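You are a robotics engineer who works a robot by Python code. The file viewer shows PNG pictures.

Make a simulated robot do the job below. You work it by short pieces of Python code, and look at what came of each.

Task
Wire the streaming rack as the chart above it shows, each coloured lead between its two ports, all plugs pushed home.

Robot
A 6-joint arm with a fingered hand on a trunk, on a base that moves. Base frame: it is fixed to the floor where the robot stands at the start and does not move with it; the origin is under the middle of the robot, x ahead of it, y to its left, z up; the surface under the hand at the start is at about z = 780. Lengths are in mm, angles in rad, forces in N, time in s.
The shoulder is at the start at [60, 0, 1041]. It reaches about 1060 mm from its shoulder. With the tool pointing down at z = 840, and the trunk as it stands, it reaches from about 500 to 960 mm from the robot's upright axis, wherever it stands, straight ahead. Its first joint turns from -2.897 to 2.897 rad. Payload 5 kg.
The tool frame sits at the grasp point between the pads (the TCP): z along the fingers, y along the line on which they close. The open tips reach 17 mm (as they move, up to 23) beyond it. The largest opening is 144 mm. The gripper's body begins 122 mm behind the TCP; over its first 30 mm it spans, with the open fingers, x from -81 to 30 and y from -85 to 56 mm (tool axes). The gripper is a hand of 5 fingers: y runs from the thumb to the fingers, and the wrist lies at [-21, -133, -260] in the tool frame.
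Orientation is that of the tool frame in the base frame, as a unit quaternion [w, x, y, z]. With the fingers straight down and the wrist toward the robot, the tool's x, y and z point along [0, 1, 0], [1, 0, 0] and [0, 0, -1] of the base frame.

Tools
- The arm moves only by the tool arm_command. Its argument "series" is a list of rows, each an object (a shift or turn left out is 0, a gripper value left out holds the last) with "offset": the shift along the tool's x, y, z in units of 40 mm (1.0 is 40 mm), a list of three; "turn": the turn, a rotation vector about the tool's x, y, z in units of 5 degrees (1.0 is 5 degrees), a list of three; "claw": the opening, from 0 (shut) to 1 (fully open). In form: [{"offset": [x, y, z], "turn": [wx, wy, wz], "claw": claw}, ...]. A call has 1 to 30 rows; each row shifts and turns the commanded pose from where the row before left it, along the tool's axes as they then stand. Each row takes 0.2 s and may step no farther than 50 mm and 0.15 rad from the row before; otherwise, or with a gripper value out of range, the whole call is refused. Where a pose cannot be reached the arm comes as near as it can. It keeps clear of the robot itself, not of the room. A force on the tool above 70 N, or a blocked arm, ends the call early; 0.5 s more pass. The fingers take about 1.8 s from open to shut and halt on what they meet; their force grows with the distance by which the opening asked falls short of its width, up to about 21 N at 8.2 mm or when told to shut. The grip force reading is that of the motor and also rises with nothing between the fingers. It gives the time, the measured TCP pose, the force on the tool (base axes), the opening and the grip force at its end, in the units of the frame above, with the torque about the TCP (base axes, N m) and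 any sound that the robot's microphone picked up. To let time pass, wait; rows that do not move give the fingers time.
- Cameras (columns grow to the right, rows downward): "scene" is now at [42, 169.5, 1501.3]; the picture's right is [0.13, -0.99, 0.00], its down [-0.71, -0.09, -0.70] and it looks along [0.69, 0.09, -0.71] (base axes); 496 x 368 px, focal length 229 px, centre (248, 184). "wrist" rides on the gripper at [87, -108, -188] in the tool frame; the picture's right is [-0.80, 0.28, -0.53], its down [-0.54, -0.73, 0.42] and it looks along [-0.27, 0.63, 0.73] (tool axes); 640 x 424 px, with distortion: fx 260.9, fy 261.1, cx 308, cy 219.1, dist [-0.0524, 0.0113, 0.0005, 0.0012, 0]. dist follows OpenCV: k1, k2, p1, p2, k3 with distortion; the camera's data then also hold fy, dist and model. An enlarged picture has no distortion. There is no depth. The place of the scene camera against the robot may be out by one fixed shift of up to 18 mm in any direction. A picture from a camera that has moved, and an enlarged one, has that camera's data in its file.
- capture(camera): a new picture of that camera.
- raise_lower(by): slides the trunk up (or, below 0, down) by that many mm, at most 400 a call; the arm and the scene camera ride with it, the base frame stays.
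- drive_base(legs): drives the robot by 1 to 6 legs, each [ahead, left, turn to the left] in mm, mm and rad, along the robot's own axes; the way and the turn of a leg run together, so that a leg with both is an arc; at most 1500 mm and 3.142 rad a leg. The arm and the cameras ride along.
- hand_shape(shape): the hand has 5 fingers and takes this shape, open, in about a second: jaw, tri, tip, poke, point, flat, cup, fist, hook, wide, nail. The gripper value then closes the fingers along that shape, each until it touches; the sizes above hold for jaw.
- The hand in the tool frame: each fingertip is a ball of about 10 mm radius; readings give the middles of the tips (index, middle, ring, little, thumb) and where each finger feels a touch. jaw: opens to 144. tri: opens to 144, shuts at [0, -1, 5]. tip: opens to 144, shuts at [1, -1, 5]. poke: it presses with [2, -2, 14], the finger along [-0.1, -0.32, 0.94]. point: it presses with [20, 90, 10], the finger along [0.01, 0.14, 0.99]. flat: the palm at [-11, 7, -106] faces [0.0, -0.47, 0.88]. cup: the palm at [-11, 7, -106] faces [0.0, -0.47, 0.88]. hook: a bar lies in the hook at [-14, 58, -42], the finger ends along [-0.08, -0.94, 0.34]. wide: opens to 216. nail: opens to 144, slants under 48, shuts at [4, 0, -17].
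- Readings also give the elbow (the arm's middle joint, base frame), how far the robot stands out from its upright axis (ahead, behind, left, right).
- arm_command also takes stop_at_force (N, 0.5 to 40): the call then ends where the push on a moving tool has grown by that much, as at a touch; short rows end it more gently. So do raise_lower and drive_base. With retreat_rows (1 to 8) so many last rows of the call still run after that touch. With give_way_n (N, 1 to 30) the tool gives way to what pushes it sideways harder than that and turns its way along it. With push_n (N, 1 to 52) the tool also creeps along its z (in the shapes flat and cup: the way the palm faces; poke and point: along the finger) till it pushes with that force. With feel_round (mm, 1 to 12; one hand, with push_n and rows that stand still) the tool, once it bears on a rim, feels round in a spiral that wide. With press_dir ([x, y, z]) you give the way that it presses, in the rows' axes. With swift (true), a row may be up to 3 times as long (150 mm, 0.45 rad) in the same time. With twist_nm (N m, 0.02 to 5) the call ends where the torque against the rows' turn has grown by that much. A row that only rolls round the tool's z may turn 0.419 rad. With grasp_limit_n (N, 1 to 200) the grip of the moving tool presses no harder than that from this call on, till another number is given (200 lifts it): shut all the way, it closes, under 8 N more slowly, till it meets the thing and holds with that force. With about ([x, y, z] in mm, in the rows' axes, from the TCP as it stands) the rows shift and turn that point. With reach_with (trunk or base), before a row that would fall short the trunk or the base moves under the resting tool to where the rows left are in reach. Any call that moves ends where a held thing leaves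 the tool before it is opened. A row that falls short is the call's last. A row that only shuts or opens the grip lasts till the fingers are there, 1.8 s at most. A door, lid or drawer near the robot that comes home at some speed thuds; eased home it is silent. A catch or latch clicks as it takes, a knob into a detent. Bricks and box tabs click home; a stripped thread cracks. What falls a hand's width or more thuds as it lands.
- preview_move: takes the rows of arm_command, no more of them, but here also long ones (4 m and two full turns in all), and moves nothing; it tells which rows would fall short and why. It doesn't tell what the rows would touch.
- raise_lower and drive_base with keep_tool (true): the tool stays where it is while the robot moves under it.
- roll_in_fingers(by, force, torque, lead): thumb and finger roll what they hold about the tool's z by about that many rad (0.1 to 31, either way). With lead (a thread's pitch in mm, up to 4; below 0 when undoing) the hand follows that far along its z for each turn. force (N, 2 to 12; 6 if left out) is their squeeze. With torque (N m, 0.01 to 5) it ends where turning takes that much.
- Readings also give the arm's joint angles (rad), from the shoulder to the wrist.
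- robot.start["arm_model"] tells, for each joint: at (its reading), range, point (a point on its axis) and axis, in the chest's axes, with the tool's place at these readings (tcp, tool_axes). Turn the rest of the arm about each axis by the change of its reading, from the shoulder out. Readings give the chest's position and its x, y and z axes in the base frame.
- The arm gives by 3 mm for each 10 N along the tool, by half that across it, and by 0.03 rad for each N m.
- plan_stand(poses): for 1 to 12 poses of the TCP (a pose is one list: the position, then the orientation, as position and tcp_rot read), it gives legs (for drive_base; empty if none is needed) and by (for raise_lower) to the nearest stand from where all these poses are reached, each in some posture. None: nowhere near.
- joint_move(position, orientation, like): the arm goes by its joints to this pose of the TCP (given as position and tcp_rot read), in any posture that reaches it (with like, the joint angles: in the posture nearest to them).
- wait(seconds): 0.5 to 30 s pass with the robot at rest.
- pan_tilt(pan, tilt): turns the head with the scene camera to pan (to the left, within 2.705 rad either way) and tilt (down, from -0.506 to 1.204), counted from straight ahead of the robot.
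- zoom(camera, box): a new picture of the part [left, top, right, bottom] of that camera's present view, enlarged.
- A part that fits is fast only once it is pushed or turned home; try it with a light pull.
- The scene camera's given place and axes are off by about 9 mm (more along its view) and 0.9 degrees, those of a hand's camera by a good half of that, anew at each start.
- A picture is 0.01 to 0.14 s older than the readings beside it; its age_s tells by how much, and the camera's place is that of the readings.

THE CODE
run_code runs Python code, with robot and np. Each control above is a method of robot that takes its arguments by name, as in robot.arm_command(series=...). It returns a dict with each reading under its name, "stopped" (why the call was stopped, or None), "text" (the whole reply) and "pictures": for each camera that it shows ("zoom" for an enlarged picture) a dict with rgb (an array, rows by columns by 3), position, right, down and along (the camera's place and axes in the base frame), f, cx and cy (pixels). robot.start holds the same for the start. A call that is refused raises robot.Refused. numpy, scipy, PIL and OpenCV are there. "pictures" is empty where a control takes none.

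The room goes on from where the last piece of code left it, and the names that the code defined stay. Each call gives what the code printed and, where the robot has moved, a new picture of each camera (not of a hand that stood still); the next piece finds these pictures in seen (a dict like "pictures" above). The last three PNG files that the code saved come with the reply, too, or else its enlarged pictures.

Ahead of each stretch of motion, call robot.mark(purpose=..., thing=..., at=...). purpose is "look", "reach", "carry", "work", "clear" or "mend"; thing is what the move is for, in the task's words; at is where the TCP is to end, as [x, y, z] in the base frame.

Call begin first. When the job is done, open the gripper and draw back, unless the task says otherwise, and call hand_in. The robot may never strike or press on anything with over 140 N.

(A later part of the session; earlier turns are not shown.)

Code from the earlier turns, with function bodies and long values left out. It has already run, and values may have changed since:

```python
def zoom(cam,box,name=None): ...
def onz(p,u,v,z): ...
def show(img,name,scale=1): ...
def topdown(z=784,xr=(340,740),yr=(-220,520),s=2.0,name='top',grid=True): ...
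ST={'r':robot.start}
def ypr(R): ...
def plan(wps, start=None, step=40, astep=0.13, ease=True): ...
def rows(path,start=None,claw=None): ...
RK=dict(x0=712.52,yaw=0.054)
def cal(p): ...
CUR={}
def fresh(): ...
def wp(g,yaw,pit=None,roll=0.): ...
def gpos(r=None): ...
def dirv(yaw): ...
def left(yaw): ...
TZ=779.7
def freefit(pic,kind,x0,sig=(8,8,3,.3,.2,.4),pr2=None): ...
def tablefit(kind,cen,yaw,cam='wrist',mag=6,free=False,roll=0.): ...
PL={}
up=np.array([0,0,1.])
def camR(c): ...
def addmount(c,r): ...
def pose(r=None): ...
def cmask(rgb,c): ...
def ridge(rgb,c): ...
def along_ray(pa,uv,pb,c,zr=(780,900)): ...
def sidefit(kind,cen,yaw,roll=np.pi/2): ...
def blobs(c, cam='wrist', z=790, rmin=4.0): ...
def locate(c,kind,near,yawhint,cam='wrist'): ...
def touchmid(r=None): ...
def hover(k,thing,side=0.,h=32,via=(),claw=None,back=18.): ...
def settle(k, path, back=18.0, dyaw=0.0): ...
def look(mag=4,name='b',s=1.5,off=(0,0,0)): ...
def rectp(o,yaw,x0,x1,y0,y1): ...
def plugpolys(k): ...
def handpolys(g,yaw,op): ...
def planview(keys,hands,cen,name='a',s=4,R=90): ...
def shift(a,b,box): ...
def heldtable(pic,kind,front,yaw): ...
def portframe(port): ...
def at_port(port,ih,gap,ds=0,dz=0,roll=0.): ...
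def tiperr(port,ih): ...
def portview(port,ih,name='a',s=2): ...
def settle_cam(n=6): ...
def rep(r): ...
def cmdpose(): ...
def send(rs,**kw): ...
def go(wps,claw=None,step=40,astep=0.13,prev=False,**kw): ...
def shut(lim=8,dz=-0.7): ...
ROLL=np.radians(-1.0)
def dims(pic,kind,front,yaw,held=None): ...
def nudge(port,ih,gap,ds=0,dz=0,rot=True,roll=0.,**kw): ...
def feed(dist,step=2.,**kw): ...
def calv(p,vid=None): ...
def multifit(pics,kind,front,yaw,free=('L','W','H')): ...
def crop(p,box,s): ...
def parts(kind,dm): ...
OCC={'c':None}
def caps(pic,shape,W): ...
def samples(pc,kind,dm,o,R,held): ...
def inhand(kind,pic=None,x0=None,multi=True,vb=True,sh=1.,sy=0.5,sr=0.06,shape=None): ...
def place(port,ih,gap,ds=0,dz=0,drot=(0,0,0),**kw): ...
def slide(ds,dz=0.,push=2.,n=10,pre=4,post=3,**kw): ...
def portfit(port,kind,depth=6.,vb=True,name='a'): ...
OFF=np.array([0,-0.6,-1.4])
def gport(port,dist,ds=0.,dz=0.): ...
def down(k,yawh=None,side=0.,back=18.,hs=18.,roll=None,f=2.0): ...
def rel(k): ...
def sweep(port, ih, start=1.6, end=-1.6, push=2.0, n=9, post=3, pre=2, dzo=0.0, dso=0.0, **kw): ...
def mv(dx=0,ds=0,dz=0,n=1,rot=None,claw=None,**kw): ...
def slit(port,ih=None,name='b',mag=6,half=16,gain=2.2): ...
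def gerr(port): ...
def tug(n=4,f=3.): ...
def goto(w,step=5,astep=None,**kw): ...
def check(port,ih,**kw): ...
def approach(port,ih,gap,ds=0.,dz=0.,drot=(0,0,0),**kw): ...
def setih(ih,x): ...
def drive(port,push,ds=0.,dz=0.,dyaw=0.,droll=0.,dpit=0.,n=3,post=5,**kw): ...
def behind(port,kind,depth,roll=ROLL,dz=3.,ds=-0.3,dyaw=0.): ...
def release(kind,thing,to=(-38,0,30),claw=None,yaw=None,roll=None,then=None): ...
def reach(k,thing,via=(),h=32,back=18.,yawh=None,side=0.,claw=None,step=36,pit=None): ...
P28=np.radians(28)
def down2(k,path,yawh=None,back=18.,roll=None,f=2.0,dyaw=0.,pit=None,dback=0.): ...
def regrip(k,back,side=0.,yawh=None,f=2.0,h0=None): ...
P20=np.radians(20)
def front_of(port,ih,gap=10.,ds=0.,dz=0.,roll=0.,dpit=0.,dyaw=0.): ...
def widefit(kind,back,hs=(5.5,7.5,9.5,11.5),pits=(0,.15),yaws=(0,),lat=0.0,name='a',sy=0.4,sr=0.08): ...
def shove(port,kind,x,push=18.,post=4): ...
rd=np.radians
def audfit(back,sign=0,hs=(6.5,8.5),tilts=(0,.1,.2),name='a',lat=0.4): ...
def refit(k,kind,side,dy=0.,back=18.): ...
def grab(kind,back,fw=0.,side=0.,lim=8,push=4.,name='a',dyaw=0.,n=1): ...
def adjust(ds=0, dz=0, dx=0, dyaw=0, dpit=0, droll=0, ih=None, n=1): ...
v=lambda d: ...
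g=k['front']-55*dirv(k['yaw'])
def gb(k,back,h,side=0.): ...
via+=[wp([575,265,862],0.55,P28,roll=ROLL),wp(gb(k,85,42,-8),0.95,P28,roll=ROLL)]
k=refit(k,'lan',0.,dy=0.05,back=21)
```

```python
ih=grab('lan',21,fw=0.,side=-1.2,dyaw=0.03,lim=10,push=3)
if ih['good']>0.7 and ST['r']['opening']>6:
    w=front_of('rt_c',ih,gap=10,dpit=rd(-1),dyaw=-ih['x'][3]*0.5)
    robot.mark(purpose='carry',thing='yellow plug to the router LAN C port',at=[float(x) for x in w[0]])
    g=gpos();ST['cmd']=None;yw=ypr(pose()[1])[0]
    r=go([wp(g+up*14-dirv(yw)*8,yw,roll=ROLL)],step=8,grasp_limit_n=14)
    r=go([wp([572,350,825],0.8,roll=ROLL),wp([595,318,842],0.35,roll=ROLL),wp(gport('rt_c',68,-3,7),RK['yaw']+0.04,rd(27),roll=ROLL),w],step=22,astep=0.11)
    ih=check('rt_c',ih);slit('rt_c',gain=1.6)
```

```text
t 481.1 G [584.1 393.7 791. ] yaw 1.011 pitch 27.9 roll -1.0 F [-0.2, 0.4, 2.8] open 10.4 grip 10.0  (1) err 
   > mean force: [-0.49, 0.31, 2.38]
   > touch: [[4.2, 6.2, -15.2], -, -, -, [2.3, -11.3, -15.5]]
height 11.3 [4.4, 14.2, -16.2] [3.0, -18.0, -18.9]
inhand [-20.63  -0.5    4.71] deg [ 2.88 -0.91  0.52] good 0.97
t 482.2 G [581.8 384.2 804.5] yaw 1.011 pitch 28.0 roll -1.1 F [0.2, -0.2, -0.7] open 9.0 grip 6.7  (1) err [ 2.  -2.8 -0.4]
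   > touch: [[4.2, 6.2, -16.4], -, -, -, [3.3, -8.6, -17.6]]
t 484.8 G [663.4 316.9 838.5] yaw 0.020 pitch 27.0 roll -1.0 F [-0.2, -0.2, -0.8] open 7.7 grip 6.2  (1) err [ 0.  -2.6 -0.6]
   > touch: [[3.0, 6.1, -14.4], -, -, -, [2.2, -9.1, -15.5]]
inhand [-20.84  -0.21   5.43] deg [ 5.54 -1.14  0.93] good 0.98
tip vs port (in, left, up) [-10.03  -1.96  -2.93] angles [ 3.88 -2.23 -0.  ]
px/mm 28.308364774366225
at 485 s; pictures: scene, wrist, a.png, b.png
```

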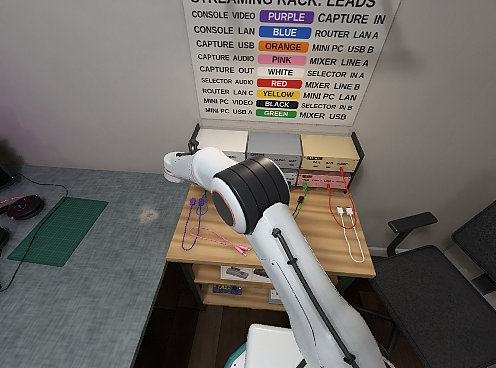

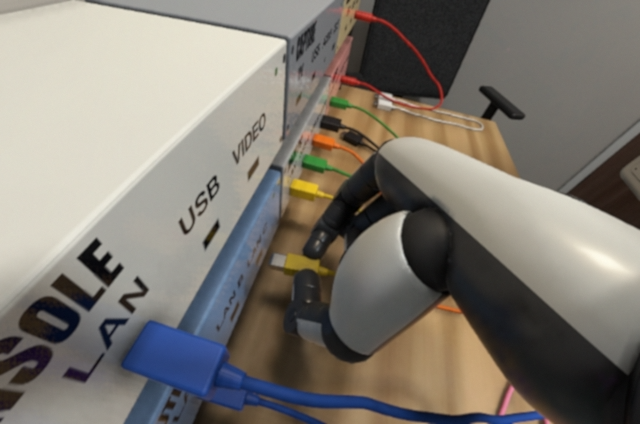

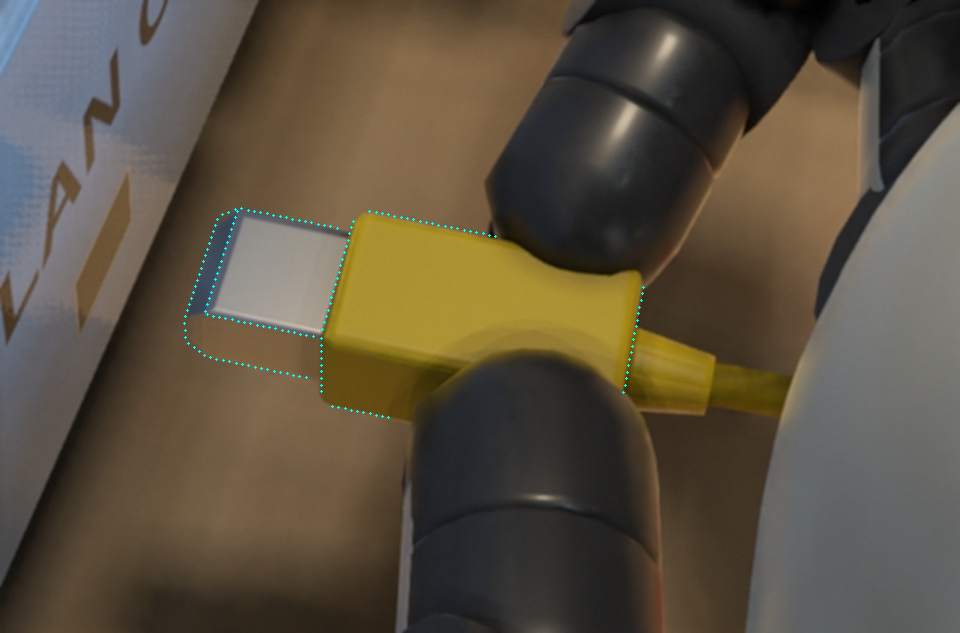

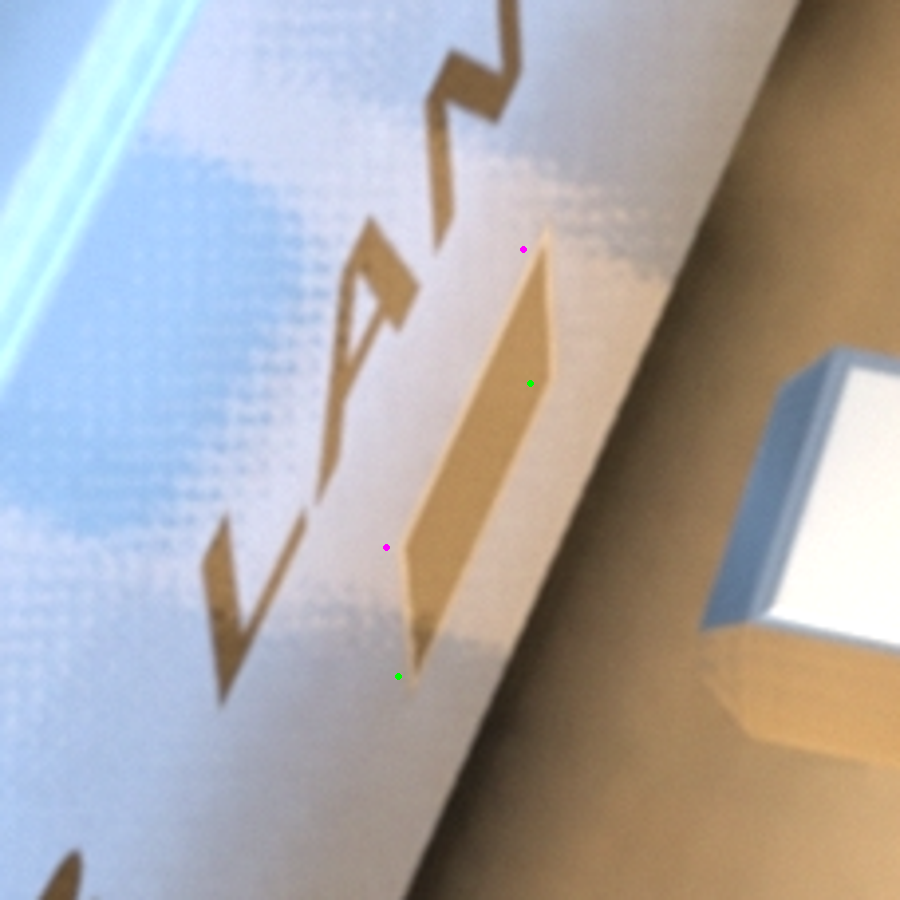

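```python
robot.mark(purpose='work',thing='yellow plug into the router LAN C port',at=[float(x) for x in pose()[0]+dirv(RK['yaw'])*23])
r=adjust(dx=7.3,ds=0.4,dz=1.3,dyaw=-0.055,dpit=rd(1),ih=ih,n=2)
ih=check('rt_c',ih);slit('rt_c',gain=1.4)
```

```text
t 485.6 G [671.9 319.  837.5] yaw -0.031 pitch 28.1 roll -0.9 F [0.3, 0.0, -0.2] open 8.9 grip 6.2  (1) err [ 1.7 -2.9 -2.3]
   > touch: [[3.8, 5.4, -16.5], -, -, -, [3.9, -8.5, -17.7]]
inhand [-21.05  -0.14   6.04] deg [ 3.73 -1.37  0.75] good 0.93
tip vs port (in, left, up) [-0.94 -3.14 -3.95] angles [-0.86 -1.28 -0.15]
px/mm 28.233946688660964
at 486 s; pictures: scene, wrist, a.png, b.png
```

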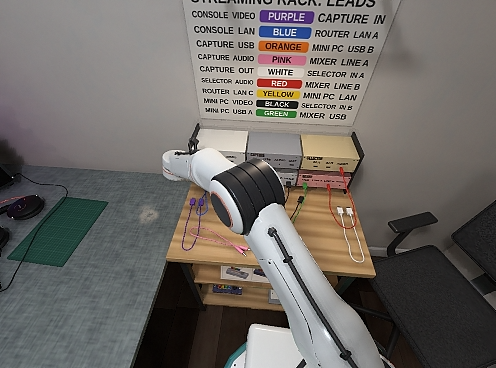

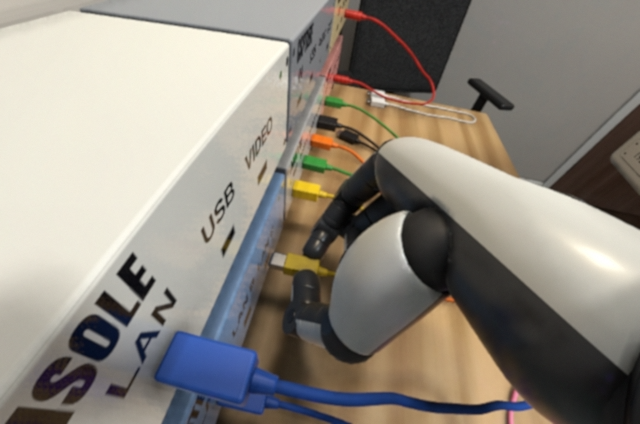

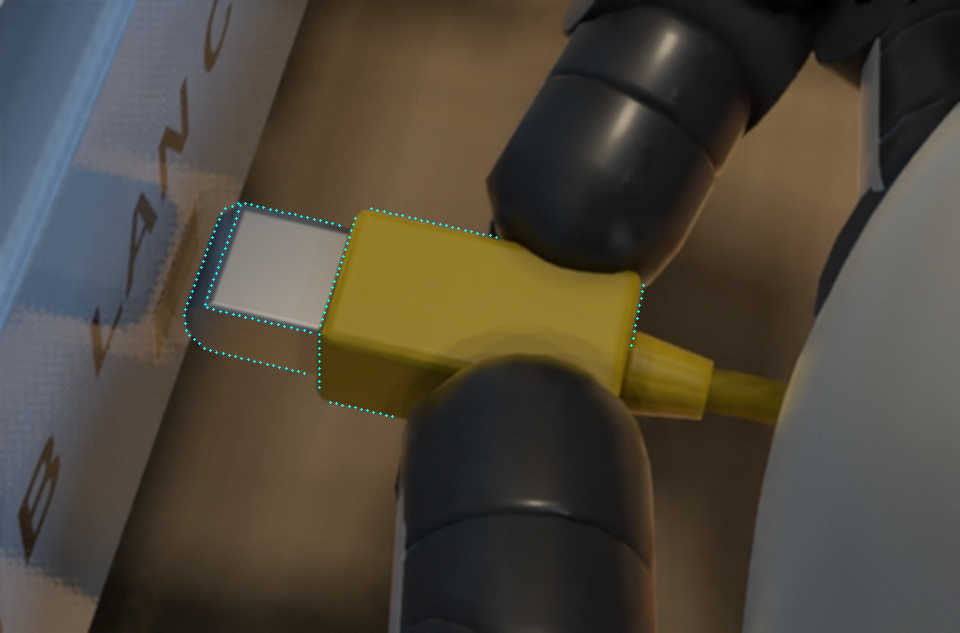

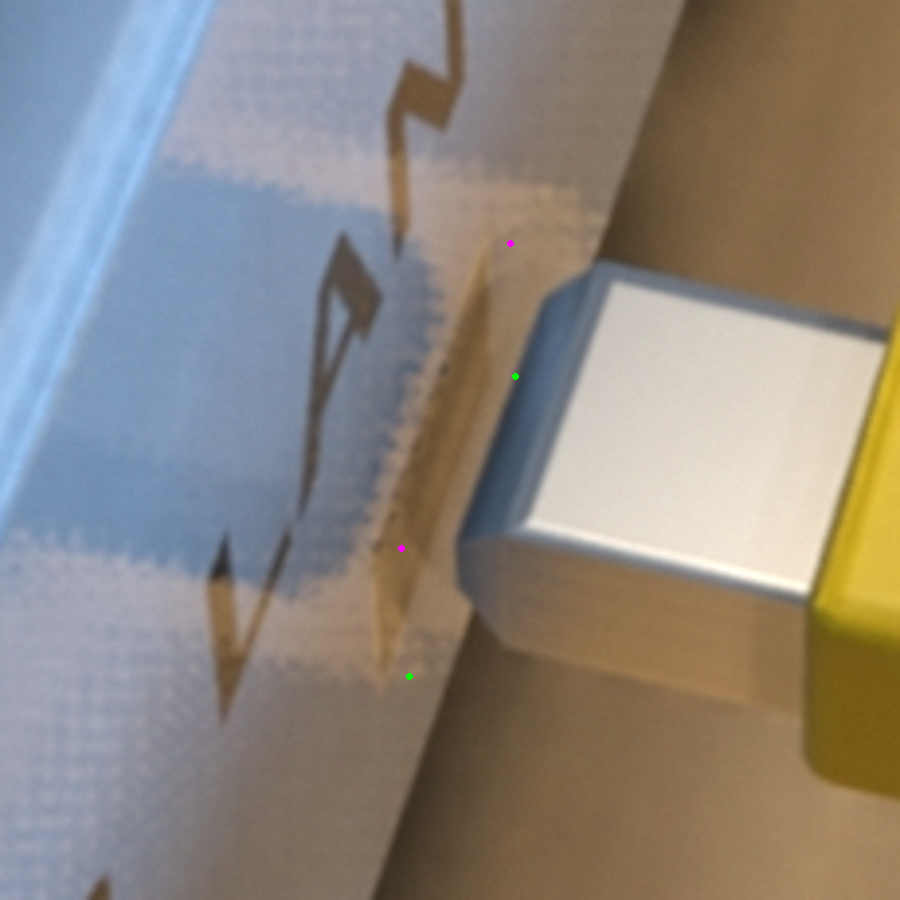

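```python
r=adjust(dx=-0.3,ds=2.4,dz=2.1,dyaw=0.008,ih=ih)
fresh();e=tiperr('rt_c',ih);slit('rt_c',gain=1.4)
d=e-OFF
if abs(d[1])<1.0 and abs(d[2])<1.0:
    r=drive('rt_c',3.5,ds=-d[1]*0.7,dz=-d[2]*0.7,n=1,post=6)
    fresh();gerr('rt_c');e=tiperr('rt_c',ih);x=portfit('rt_c','lan',4)
```

```text
t 486.0 G [670.6 320.5 839.3] yaw -0.023 pitch 28.1 roll -1.0 F [0.1, 0.1, -0.5] open 8.9 grip 6.3  (1) err [ 0.7 -3.5 -2.7]
   > touch: [[4.6, 6.4, -16.7], -, -, -, [3.9, -8.9, -18.2]]
tip vs port (in, left, up) [-2.25 -1.27 -2.2 ] angles [-0.39 -1.31 -0.23]
px/mm 28.130222785590817
t 487.9 G [676.3 322.1 841.1] yaw -0.023 pitch 28.2 roll -1.0 F [-1.7, -1.2, 0.6] open 9.0 grip 11.3  (1) err 
   > mean force: [-0.8, -0.21, -0.15]
   > touch: [[4.3, 6.6, -16.7], -, -, -, [3.5, -9.0, -17.1]]
G vs port (in,left,up) [-31.23  -0.17   7.28]
tip vs port (in, left, up) [ 3.52 -0.03 -0.37] angles [-0.39 -1.26 -0.23]
in port: depth 3.2 of 13.2, left 0.2 up -0.9 deg [ 0.52 -0.55 -0.34] good 1.00
at 488 s; pictures: scene, wrist, b.png, a.png
```

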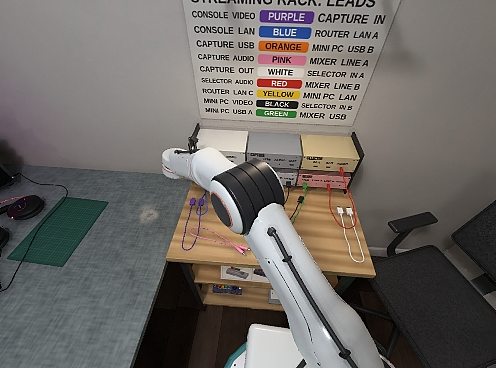

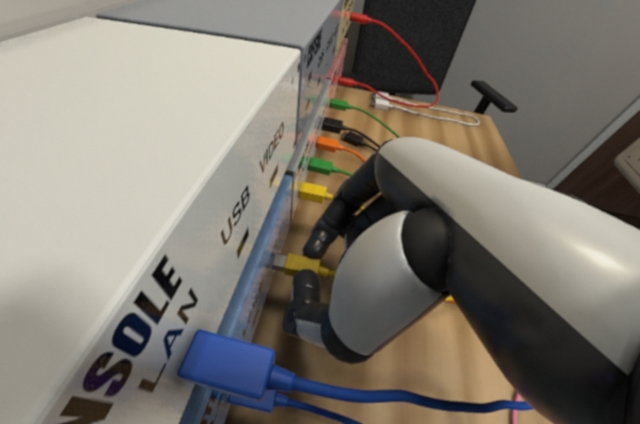

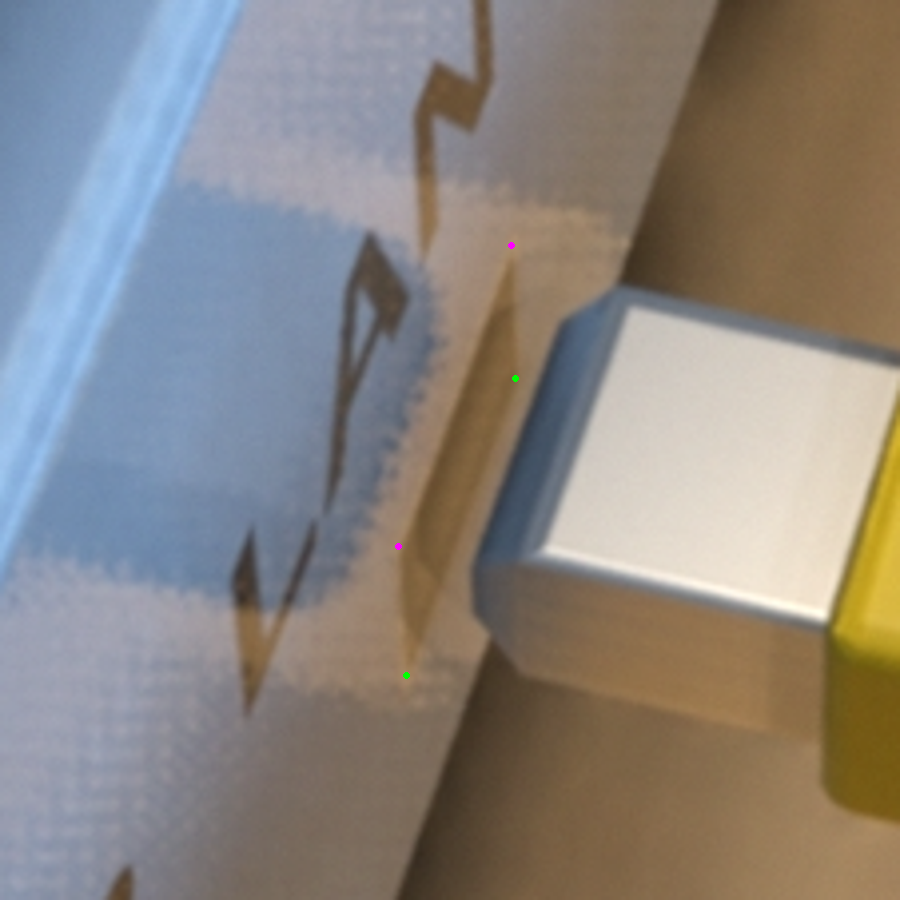

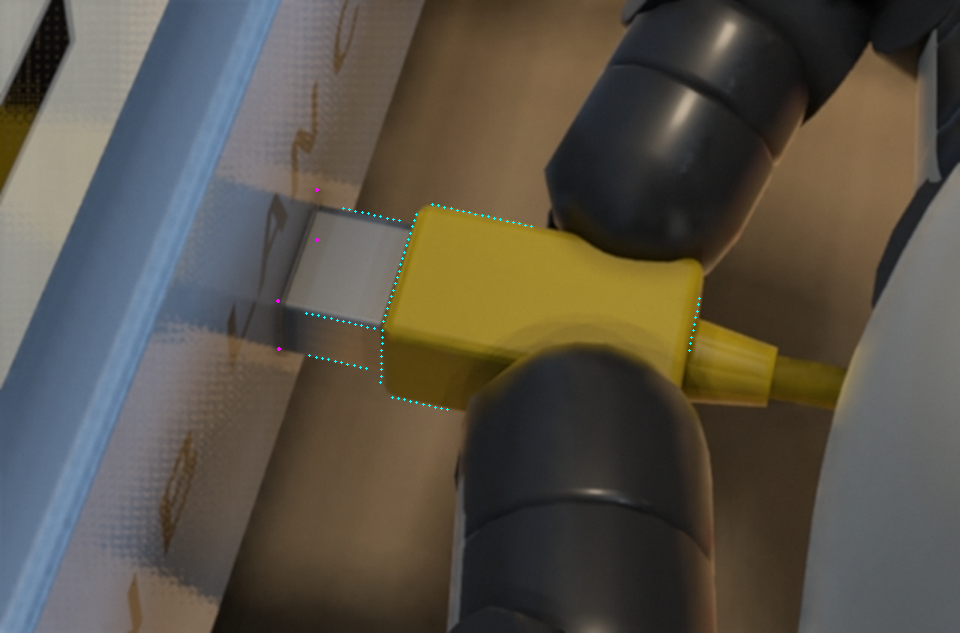

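```python
r=drive('rt_c',18,ds=0.5,dz=-0.8,n=2,post=6,grasp_limit_n=200)
fresh();gerr('rt_c');x=portfit('rt_c','lan',12)
```

```text
t 489.7 G [687.5 323.7 841.4] yaw -0.025 pitch 28.2 roll -1.0 F [-9.4, -1.8, -0.2] open 8.8 grip 20.7  (1) err 
   > mean force: [-9.2, -1.95, 0.62]
   > touch: [[2.4, 7.5, -13.6], -, -, -, [1.1, -7.4, -16.2]]
   > heard: snap
G vs port (in,left,up) [-19.93   0.96   7.6 ]
in port: depth 12.2 of 13.2, left 0.9 up -0.8 deg [ 0.99 -0.95 -0.39] good 1.00
at 490 s; pictures: scene, wrist, a.png
```

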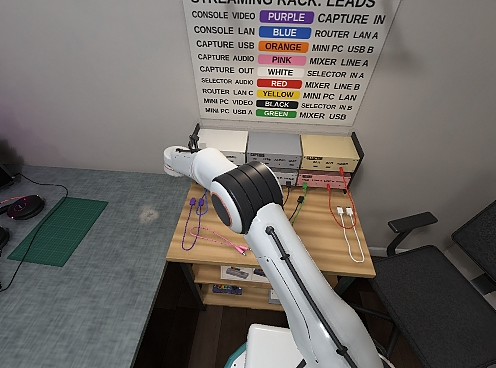

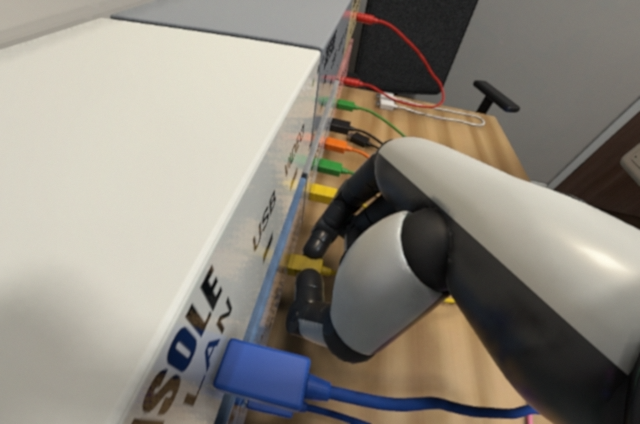

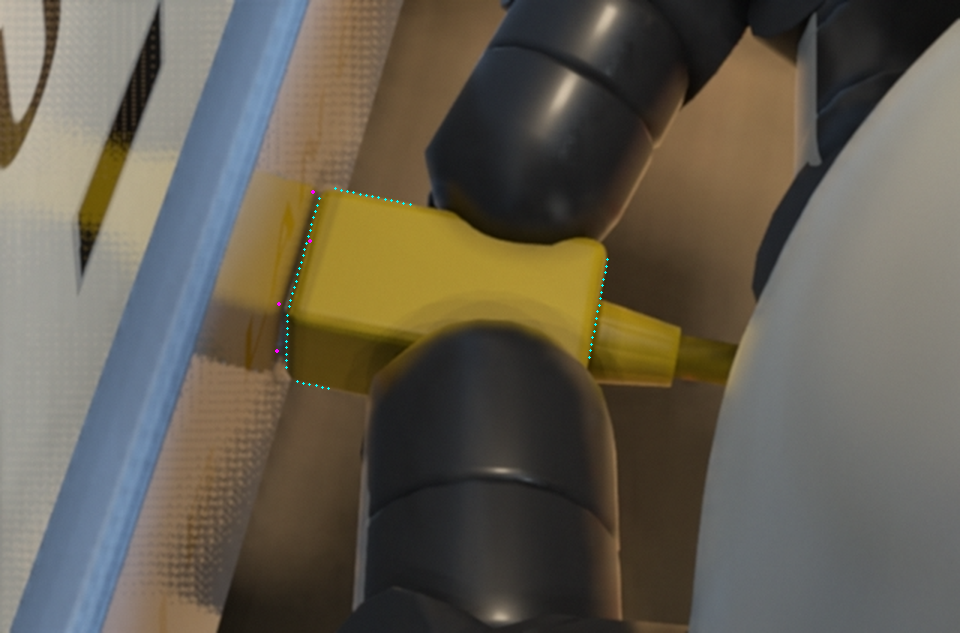

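```python
r=drive('rt_c',15,ds=-0.3,n=1,post=2)
fresh();gerr('rt_c');x=portfit('rt_c','lan',13)
topdown(xr=(350,600),yr=(170,520),s=3.2,name='b')
x=portfit('con_lan','lan',13,name='c')
```

```text
t 490.5 G [687.9 324.1 841.5] yaw -0.025 pitch 28.2 roll -1.0 F [-13.6, -0.7, -0.6] open 8.7 grip 20.8  (1) err 
   > mean force: [-13.24, -1.11, -0.29]
   > touch: [[1.7, 6.8, -13.9], -, -, -, [-0.1, -7.5, -16.3]]
G vs port (in,left,up) [-19.48   1.28   7.73]
in port: depth 12.3 of 13.2, left 0.8 up -1.0 deg [ 0.36 -0.93 -0.33] good 1.00
in port: depth 12.4 of 13.2, left 1.4 up -0.3 deg [ 0.26 -0.04 -0.62] good 0.88
at 491 s; pictures: scene, wrist, a.png, b.png, c.png
```

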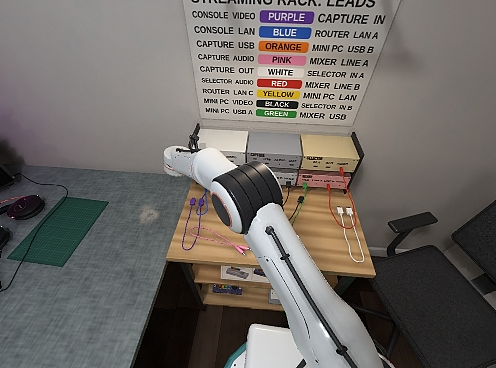

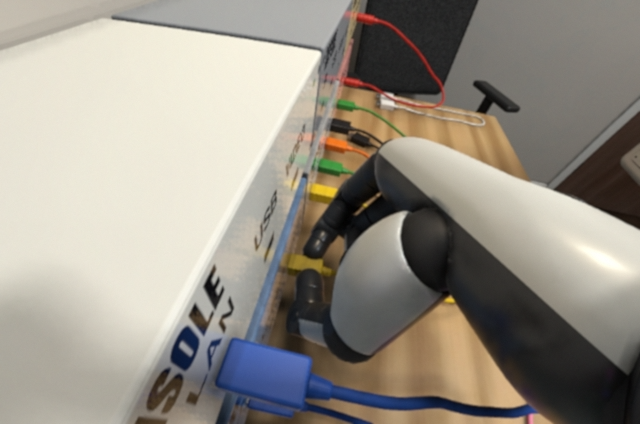

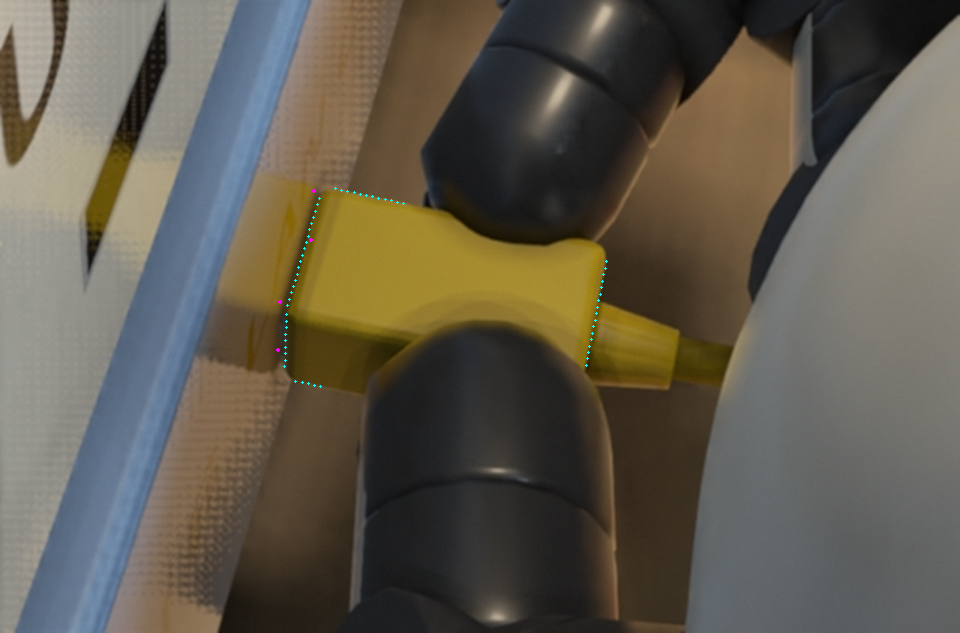

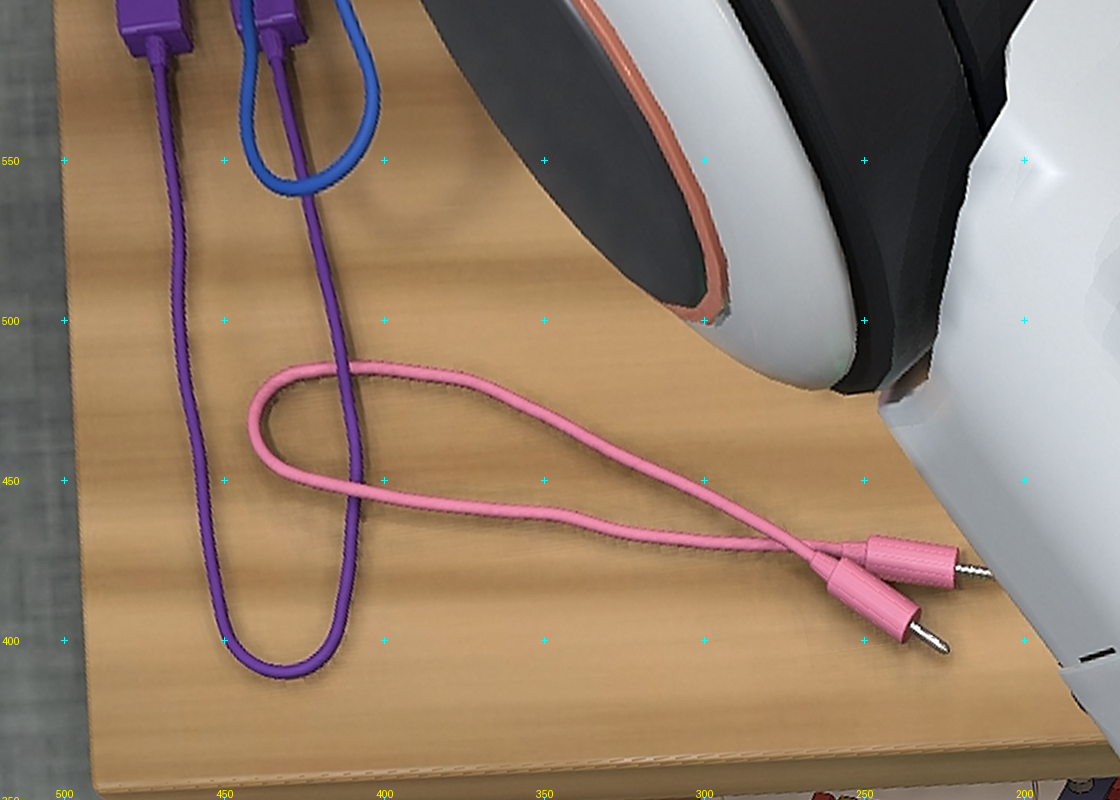

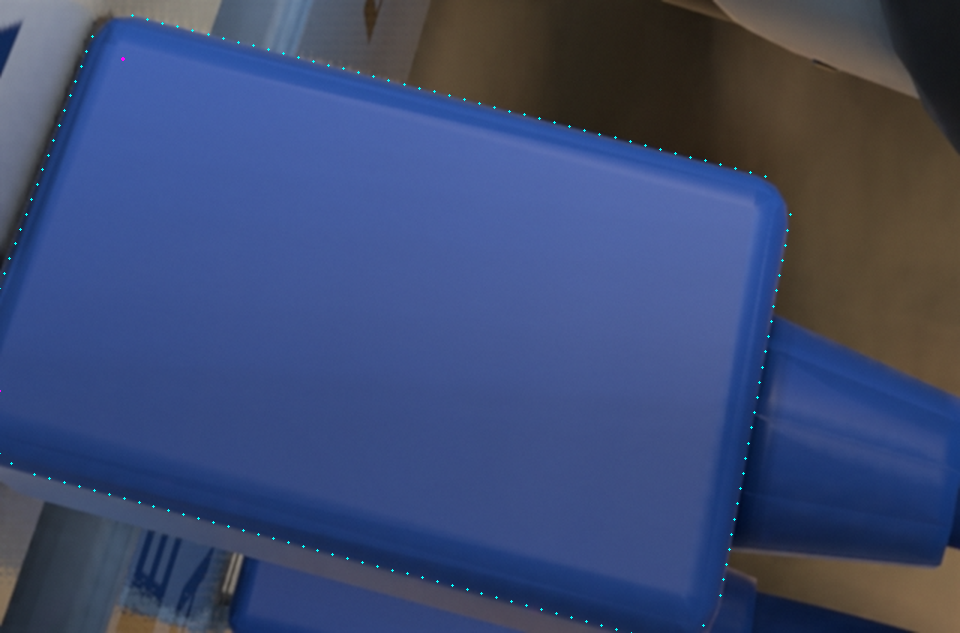

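```python
fresh();OCC['c']=None
k1=tablefit('aud',(413,247),-2.2,cam='scene');PL['p1']=k1;show(np.array(k1['im']),'a',1.5)
k2=tablefit('aud',(424.5,235),-1.65,cam='scene');PL['p2']=k2;show(np.array(k2['im']),'b',1.5)
g=gb(k1,-8,32)
for yh in (-2.2,-2.4):
    W=[wp([640,322,875],0,P20,roll=ROLL),wp([520,290,880],-0.9,P20,roll=ROLL),wp([430,245,850],-1.9,rd(15),roll=rd(2)),wp(g,yh,rd(12),roll=rd(5)),wp(g-up*20,yh,rd(12),roll=rd(5))]
    st=cmdpose();rs=rows(plan(W,start=st,step=45,astep=0.14),start=st);print(len(rs),robot.preview_move(series=rs[:30])['text'][:600])
print(ST['r']['joint angles'],ST['r']["joints allow a turn about the tool's z of"])
```

```text
aud front [405.37 236.73 785.45] yaw -2.142 pitch -0.0 roll -0.0 good 0.80
aud front [421.48 221.99 785.45] yaw -1.736 pitch 0.1 roll 0.0 good 0.80
19 would fall short: row 14, 15, 16, 17, 18, 19 (row 14: joint 6 at its end (1 is at the shoulder); short by 14.0 mm and 0.14 rad; another posture of the arm reaches the last pose; with reach_with the robot looks for a place from which the rows are in reach)
fingertips at the last pose, as now bent (base frame): [[396.0, 237.0, 789.0], [422.0, 254.0, 854.0], [439.0, 272.0, 858.0], [451.0, 286.0, 862.0], [422.0, 222.0, 794.0]]
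21 would fall short: row 14, 15, 16, 17, 18, 19, 20 (row 14: joint 6 at its end (1 is at the shoulder); short by 9.0 mm and 0.07 rad; another posture of the arm reaches the last pose; with reach_with the robot looks for a place from which the rows are in reach)
fingertips at the last pose, as now bent (base frame): [[397.0, 239.0, 789.0], [427.0, 250.0, 854.0], [447.0, 265.0, 858.0], [461.0, 276.0, 862.0], [420.0, 219.0, 794.0]]
[-0.749, 0.932, 0.0, 1.183, -1.283, 1.606, 2.354] [1.396, -2.094]
at 491 s; pictures: scene, wrist, a.png, b.png
```

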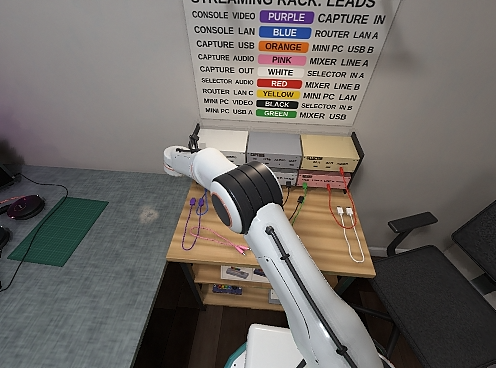

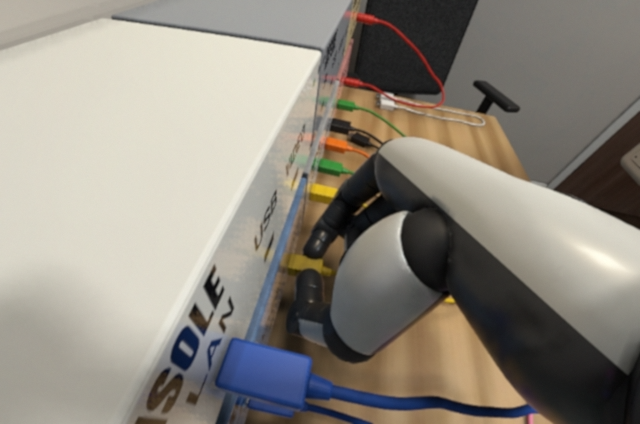

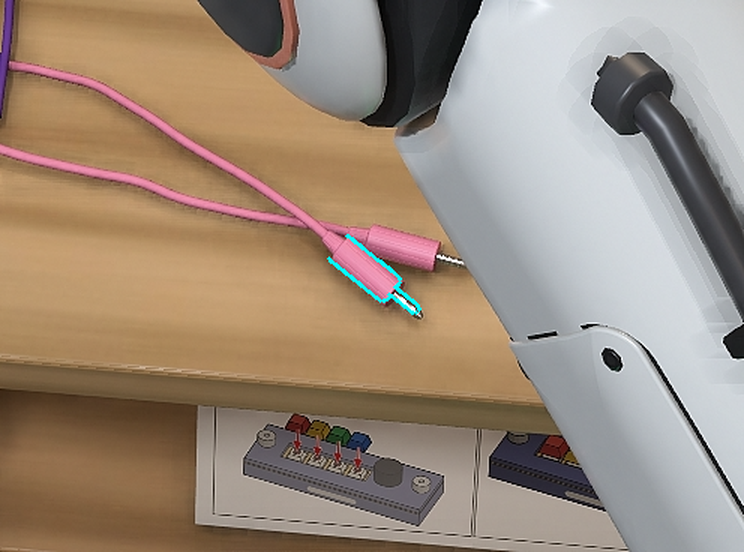

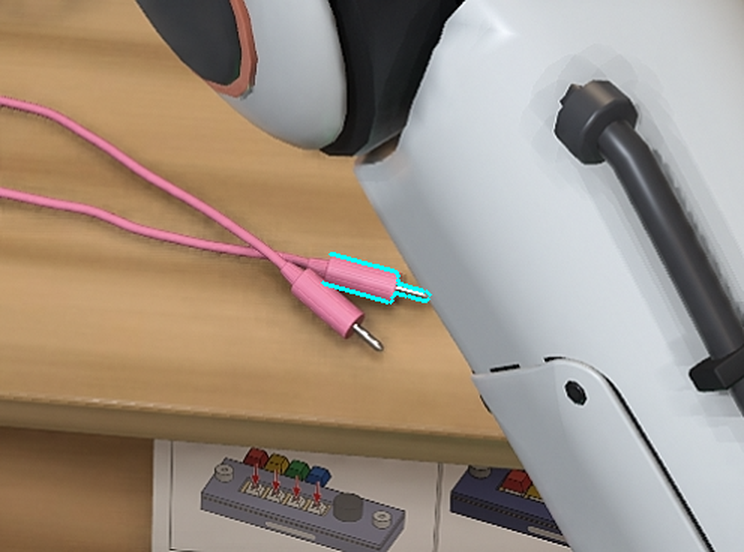

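```python
def pv(W,step=150,astep=0.3):
    st=cmdpose();rs=rows(plan(W,start=st,step=step,astep=astep),start=st);print(len(rs),robot.preview_move(series=rs[:30])['text'].split('\n')[0][:260])
g=gb(k1,-8,32)
for pt in (0,10):
    pv([wp([640,322,875],0,P20,roll=ROLL),wp([500,260,870],0.6,rd(10),roll=ROLL),wp(g,1.0,rd(pt),roll=rd(-5)),wp(g-up*20,1.0,rd(pt),roll=rd(-5)),wp([460,265,830],1.3,rd(pt),roll=rd(-5)),wp([460,265,792],1.4,rd(pt),roll=rd(-5))])
g=gb(k2,21,11)
for pt in (20,28):
  for yh in (-1.4,-1.5,-1.6,-1.7):
    print(pt,yh,end=' ');pv([wp([640,322,875],0,P20,roll=ROLL),wp([500,260,870],-0.8,P20,roll=ROLL),wp(g+up*30,yh,rd(pt),roll=ROLL),wp(g,yh,rd(pt),roll=ROLL)])
```

```text
7 every row is in reach
7 every row is in reach
20 -1.4 7 would fall short: row 7 (row 7: joint 6 at its end (1 is at the shoulder); short by 36.0 mm and 0.052 rad; another posture of the arm reaches the last pose; with reach_with the robot looks for a place from which the rows are in reach)
20 -1.5 7 would fall short: row 7 (row 7: joint 6 at its end (1 is at the shoulder); short by 54.0 mm and 0.087 rad; another posture of the arm reaches the last pose; with reach_with the robot looks for a place from which the rows are in reach)
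20 -1.6 8 would fall short: row 7, 8 (row 7: joint 6 at its end (1 is at the shoulder); short by 13.0 mm and 0.105 rad; another posture of the arm reaches the last pose; with reach_with the robot looks for a place from which the rows are in reach)
20 -1.7 8 would fall short: row 7, 8 (row 7: joint 6 at its end (1 is at the shoulder); short by 19.0 mm and 0.175 rad; another posture of the arm reaches the last pose; with reach_with the robot looks for a place from which the rows are in reach)
28 -1.4 7 would fall short: row 6, 7 (row 6: joint 6 at its end (1 is at the shoulder); short by 4.0 mm and 0.017 rad; another posture of the arm reaches the last pose; with reach_with the robot looks for a place from which the rows are in reach)
28 -1.5 7 would fall short: row 6, 7 (row 6: joint 6 at its end (1 is at the shoulder); short by 9.0 mm and 0.07 rad; another posture of the arm reaches the last pose; with reach_with the robot looks for a place from which the rows are in reach)
28 -1.6 8 would fall short: row 7, 8 (row 7: joint 6 at its end (1 is at the shoulder); short by 16.0 mm and 0.14 rad; another posture of the arm reaches the last pose; with reach_with the robot looks for a place from which the rows are in reach)
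28 -1.7 8 would fall short: row 7, 8 (row 7: joint 6 at its end (1 is at the shoulder); short by 22.0 mm and 0.209 rad; another posture of the arm reaches the last pose; with reach_with the robot looks for a place from which the rows are in reach)
at 491 s; pictures: scene, wrist
```

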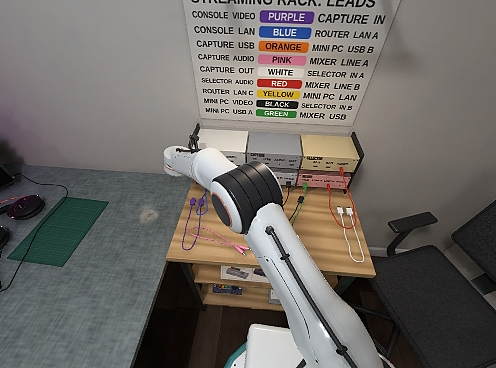

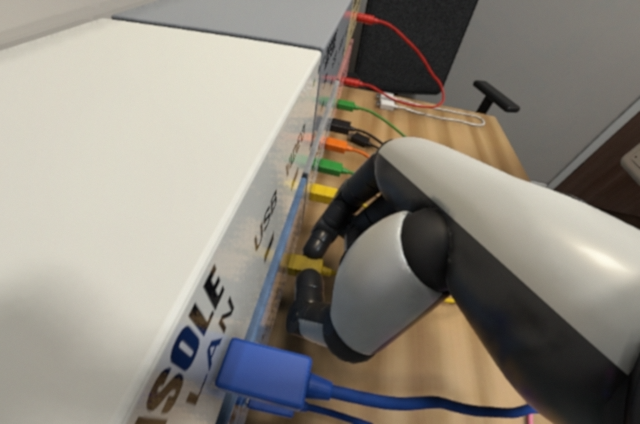

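```python
PIT=P28
via=release('lan','yellow plug in the router',to=(-45,-5,35),claw=22)
k1=PL['p1'];g=gb(k1,-8,32)
robot.mark(purpose='reach',thing='upper pink plug, to lift it off the other pink cord',at=[float(g[0]),float(g[1]),777.])
r=go(via+[wp([520,275,872],0.45,rd(18),roll=rd(-2)),wp(g,0.95,rd(8),roll=rd(-4))],step=36,claw=16)
fresh();OCC['c']=None
k1=tablefit('aud',k1['front']-14*dirv(k1['yaw']),k1['yaw']);show(np.array(k1['im']),'a',1.2)
k2=tablefit('aud',k2['front']-14*dirv(k2['yaw']),k2['yaw']);show(np.array(k2['im']),'b',1.2)
topdown(xr=(350,740),yr=(100,520),s=2.4,name='c')
```

```text
t 492.6 G [688.3 324.1 843.3] yaw -0.023 pitch 28.2 roll -1.0 F [0.2, 0.2, -0.2] open 22.8 grip 0.1  (1) err [6.  0.3 1.8]
   > mean force: [-0.13, -0.05, -0.02]
t 495.8 G [402.1 228.  809.3] yaw 0.950 pitch 7.8 roll -3.8 F [-0.1, -0.8, -0.8] open 14.8 grip 0.0  (1) err [ 1.  -2.  -2.4]
aud front [403.38 234.16 785.59] yaw -2.168 pitch -0.5 roll 0.0 good 0.66
aud front [421.3  220.3  785.54] yaw -1.733 pitch -0.0 roll -0.0 good 0.77
at 496 s; pictures: scene, wrist, a.png, b.png, c.png
```

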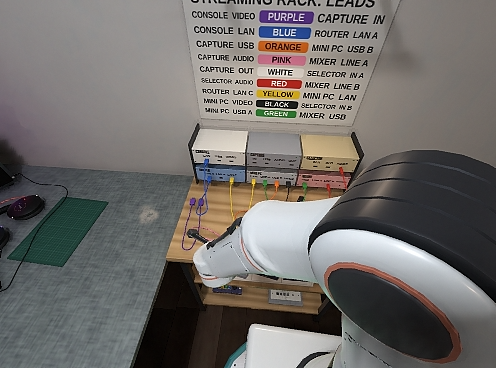

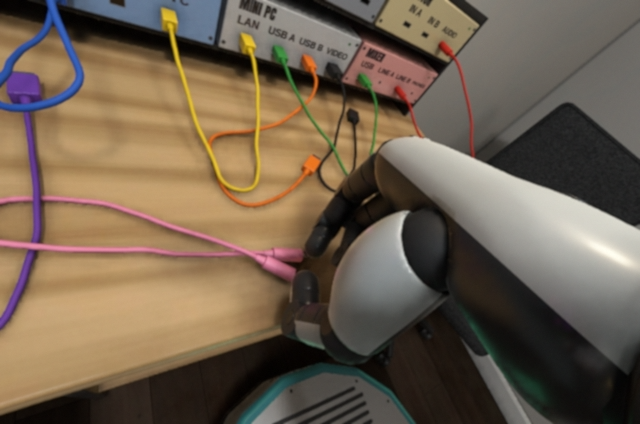

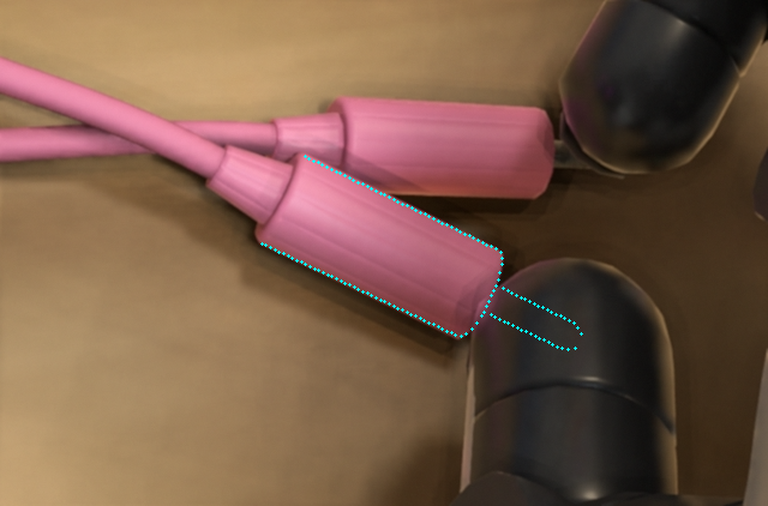

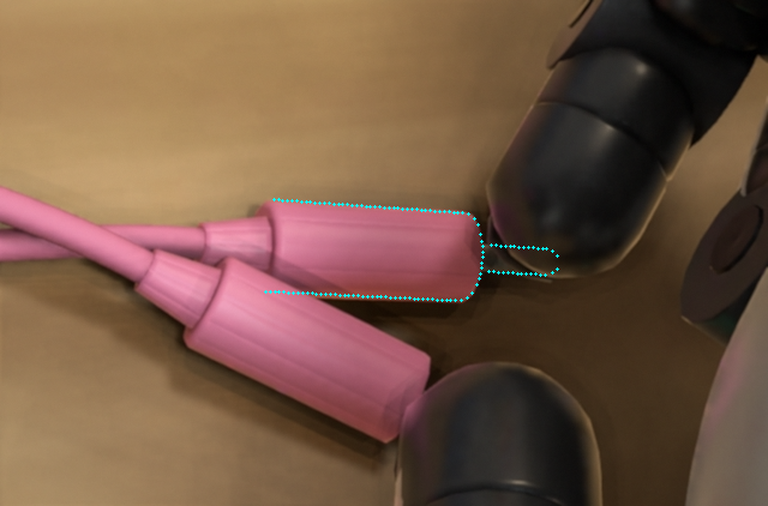

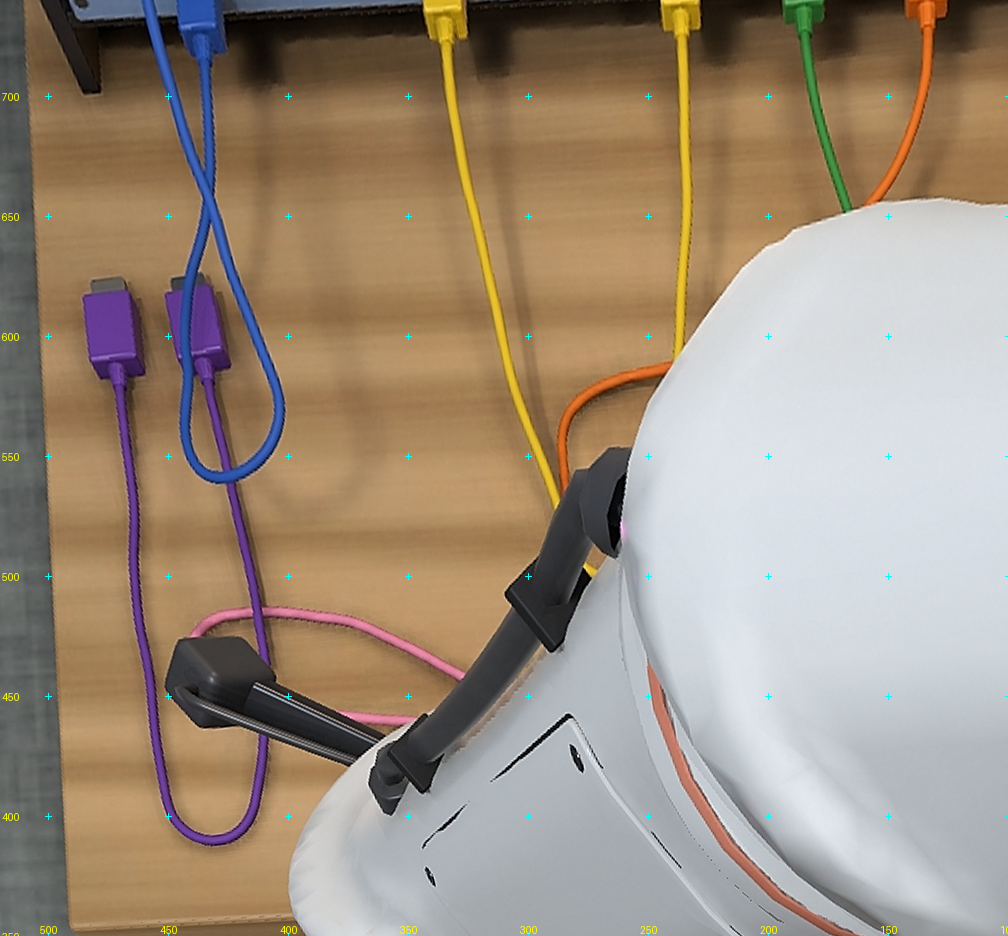

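```python
p=zoom('wrist',[190,105,330,215]);show(p['rgb'],'a',1.6)
p=zoom('wrist',[235,112,285,145]);show(p['rgb'],'b',1.0)
c=cal(CUR['wrist'])
for uv in [(240,189),(218,175),(258,170),(250,205),(212,140),(312,163)]: print(uv,onz(c,*uv,TZ+3))
```

```text
(240, 189) [500.11 262.96 782.7 ]
(218, 175) [516.87 282.25 782.7 ]
(258, 170) [527.69 237.94 782.7 ]
(250, 205) [480.61 256.53 782.7 ]
(212, 140) [566.68 282.15 782.7 ]
(312, 163) [547.35 160.64 782.7 ]
at 496 s; pictures: a.png, b.png
```

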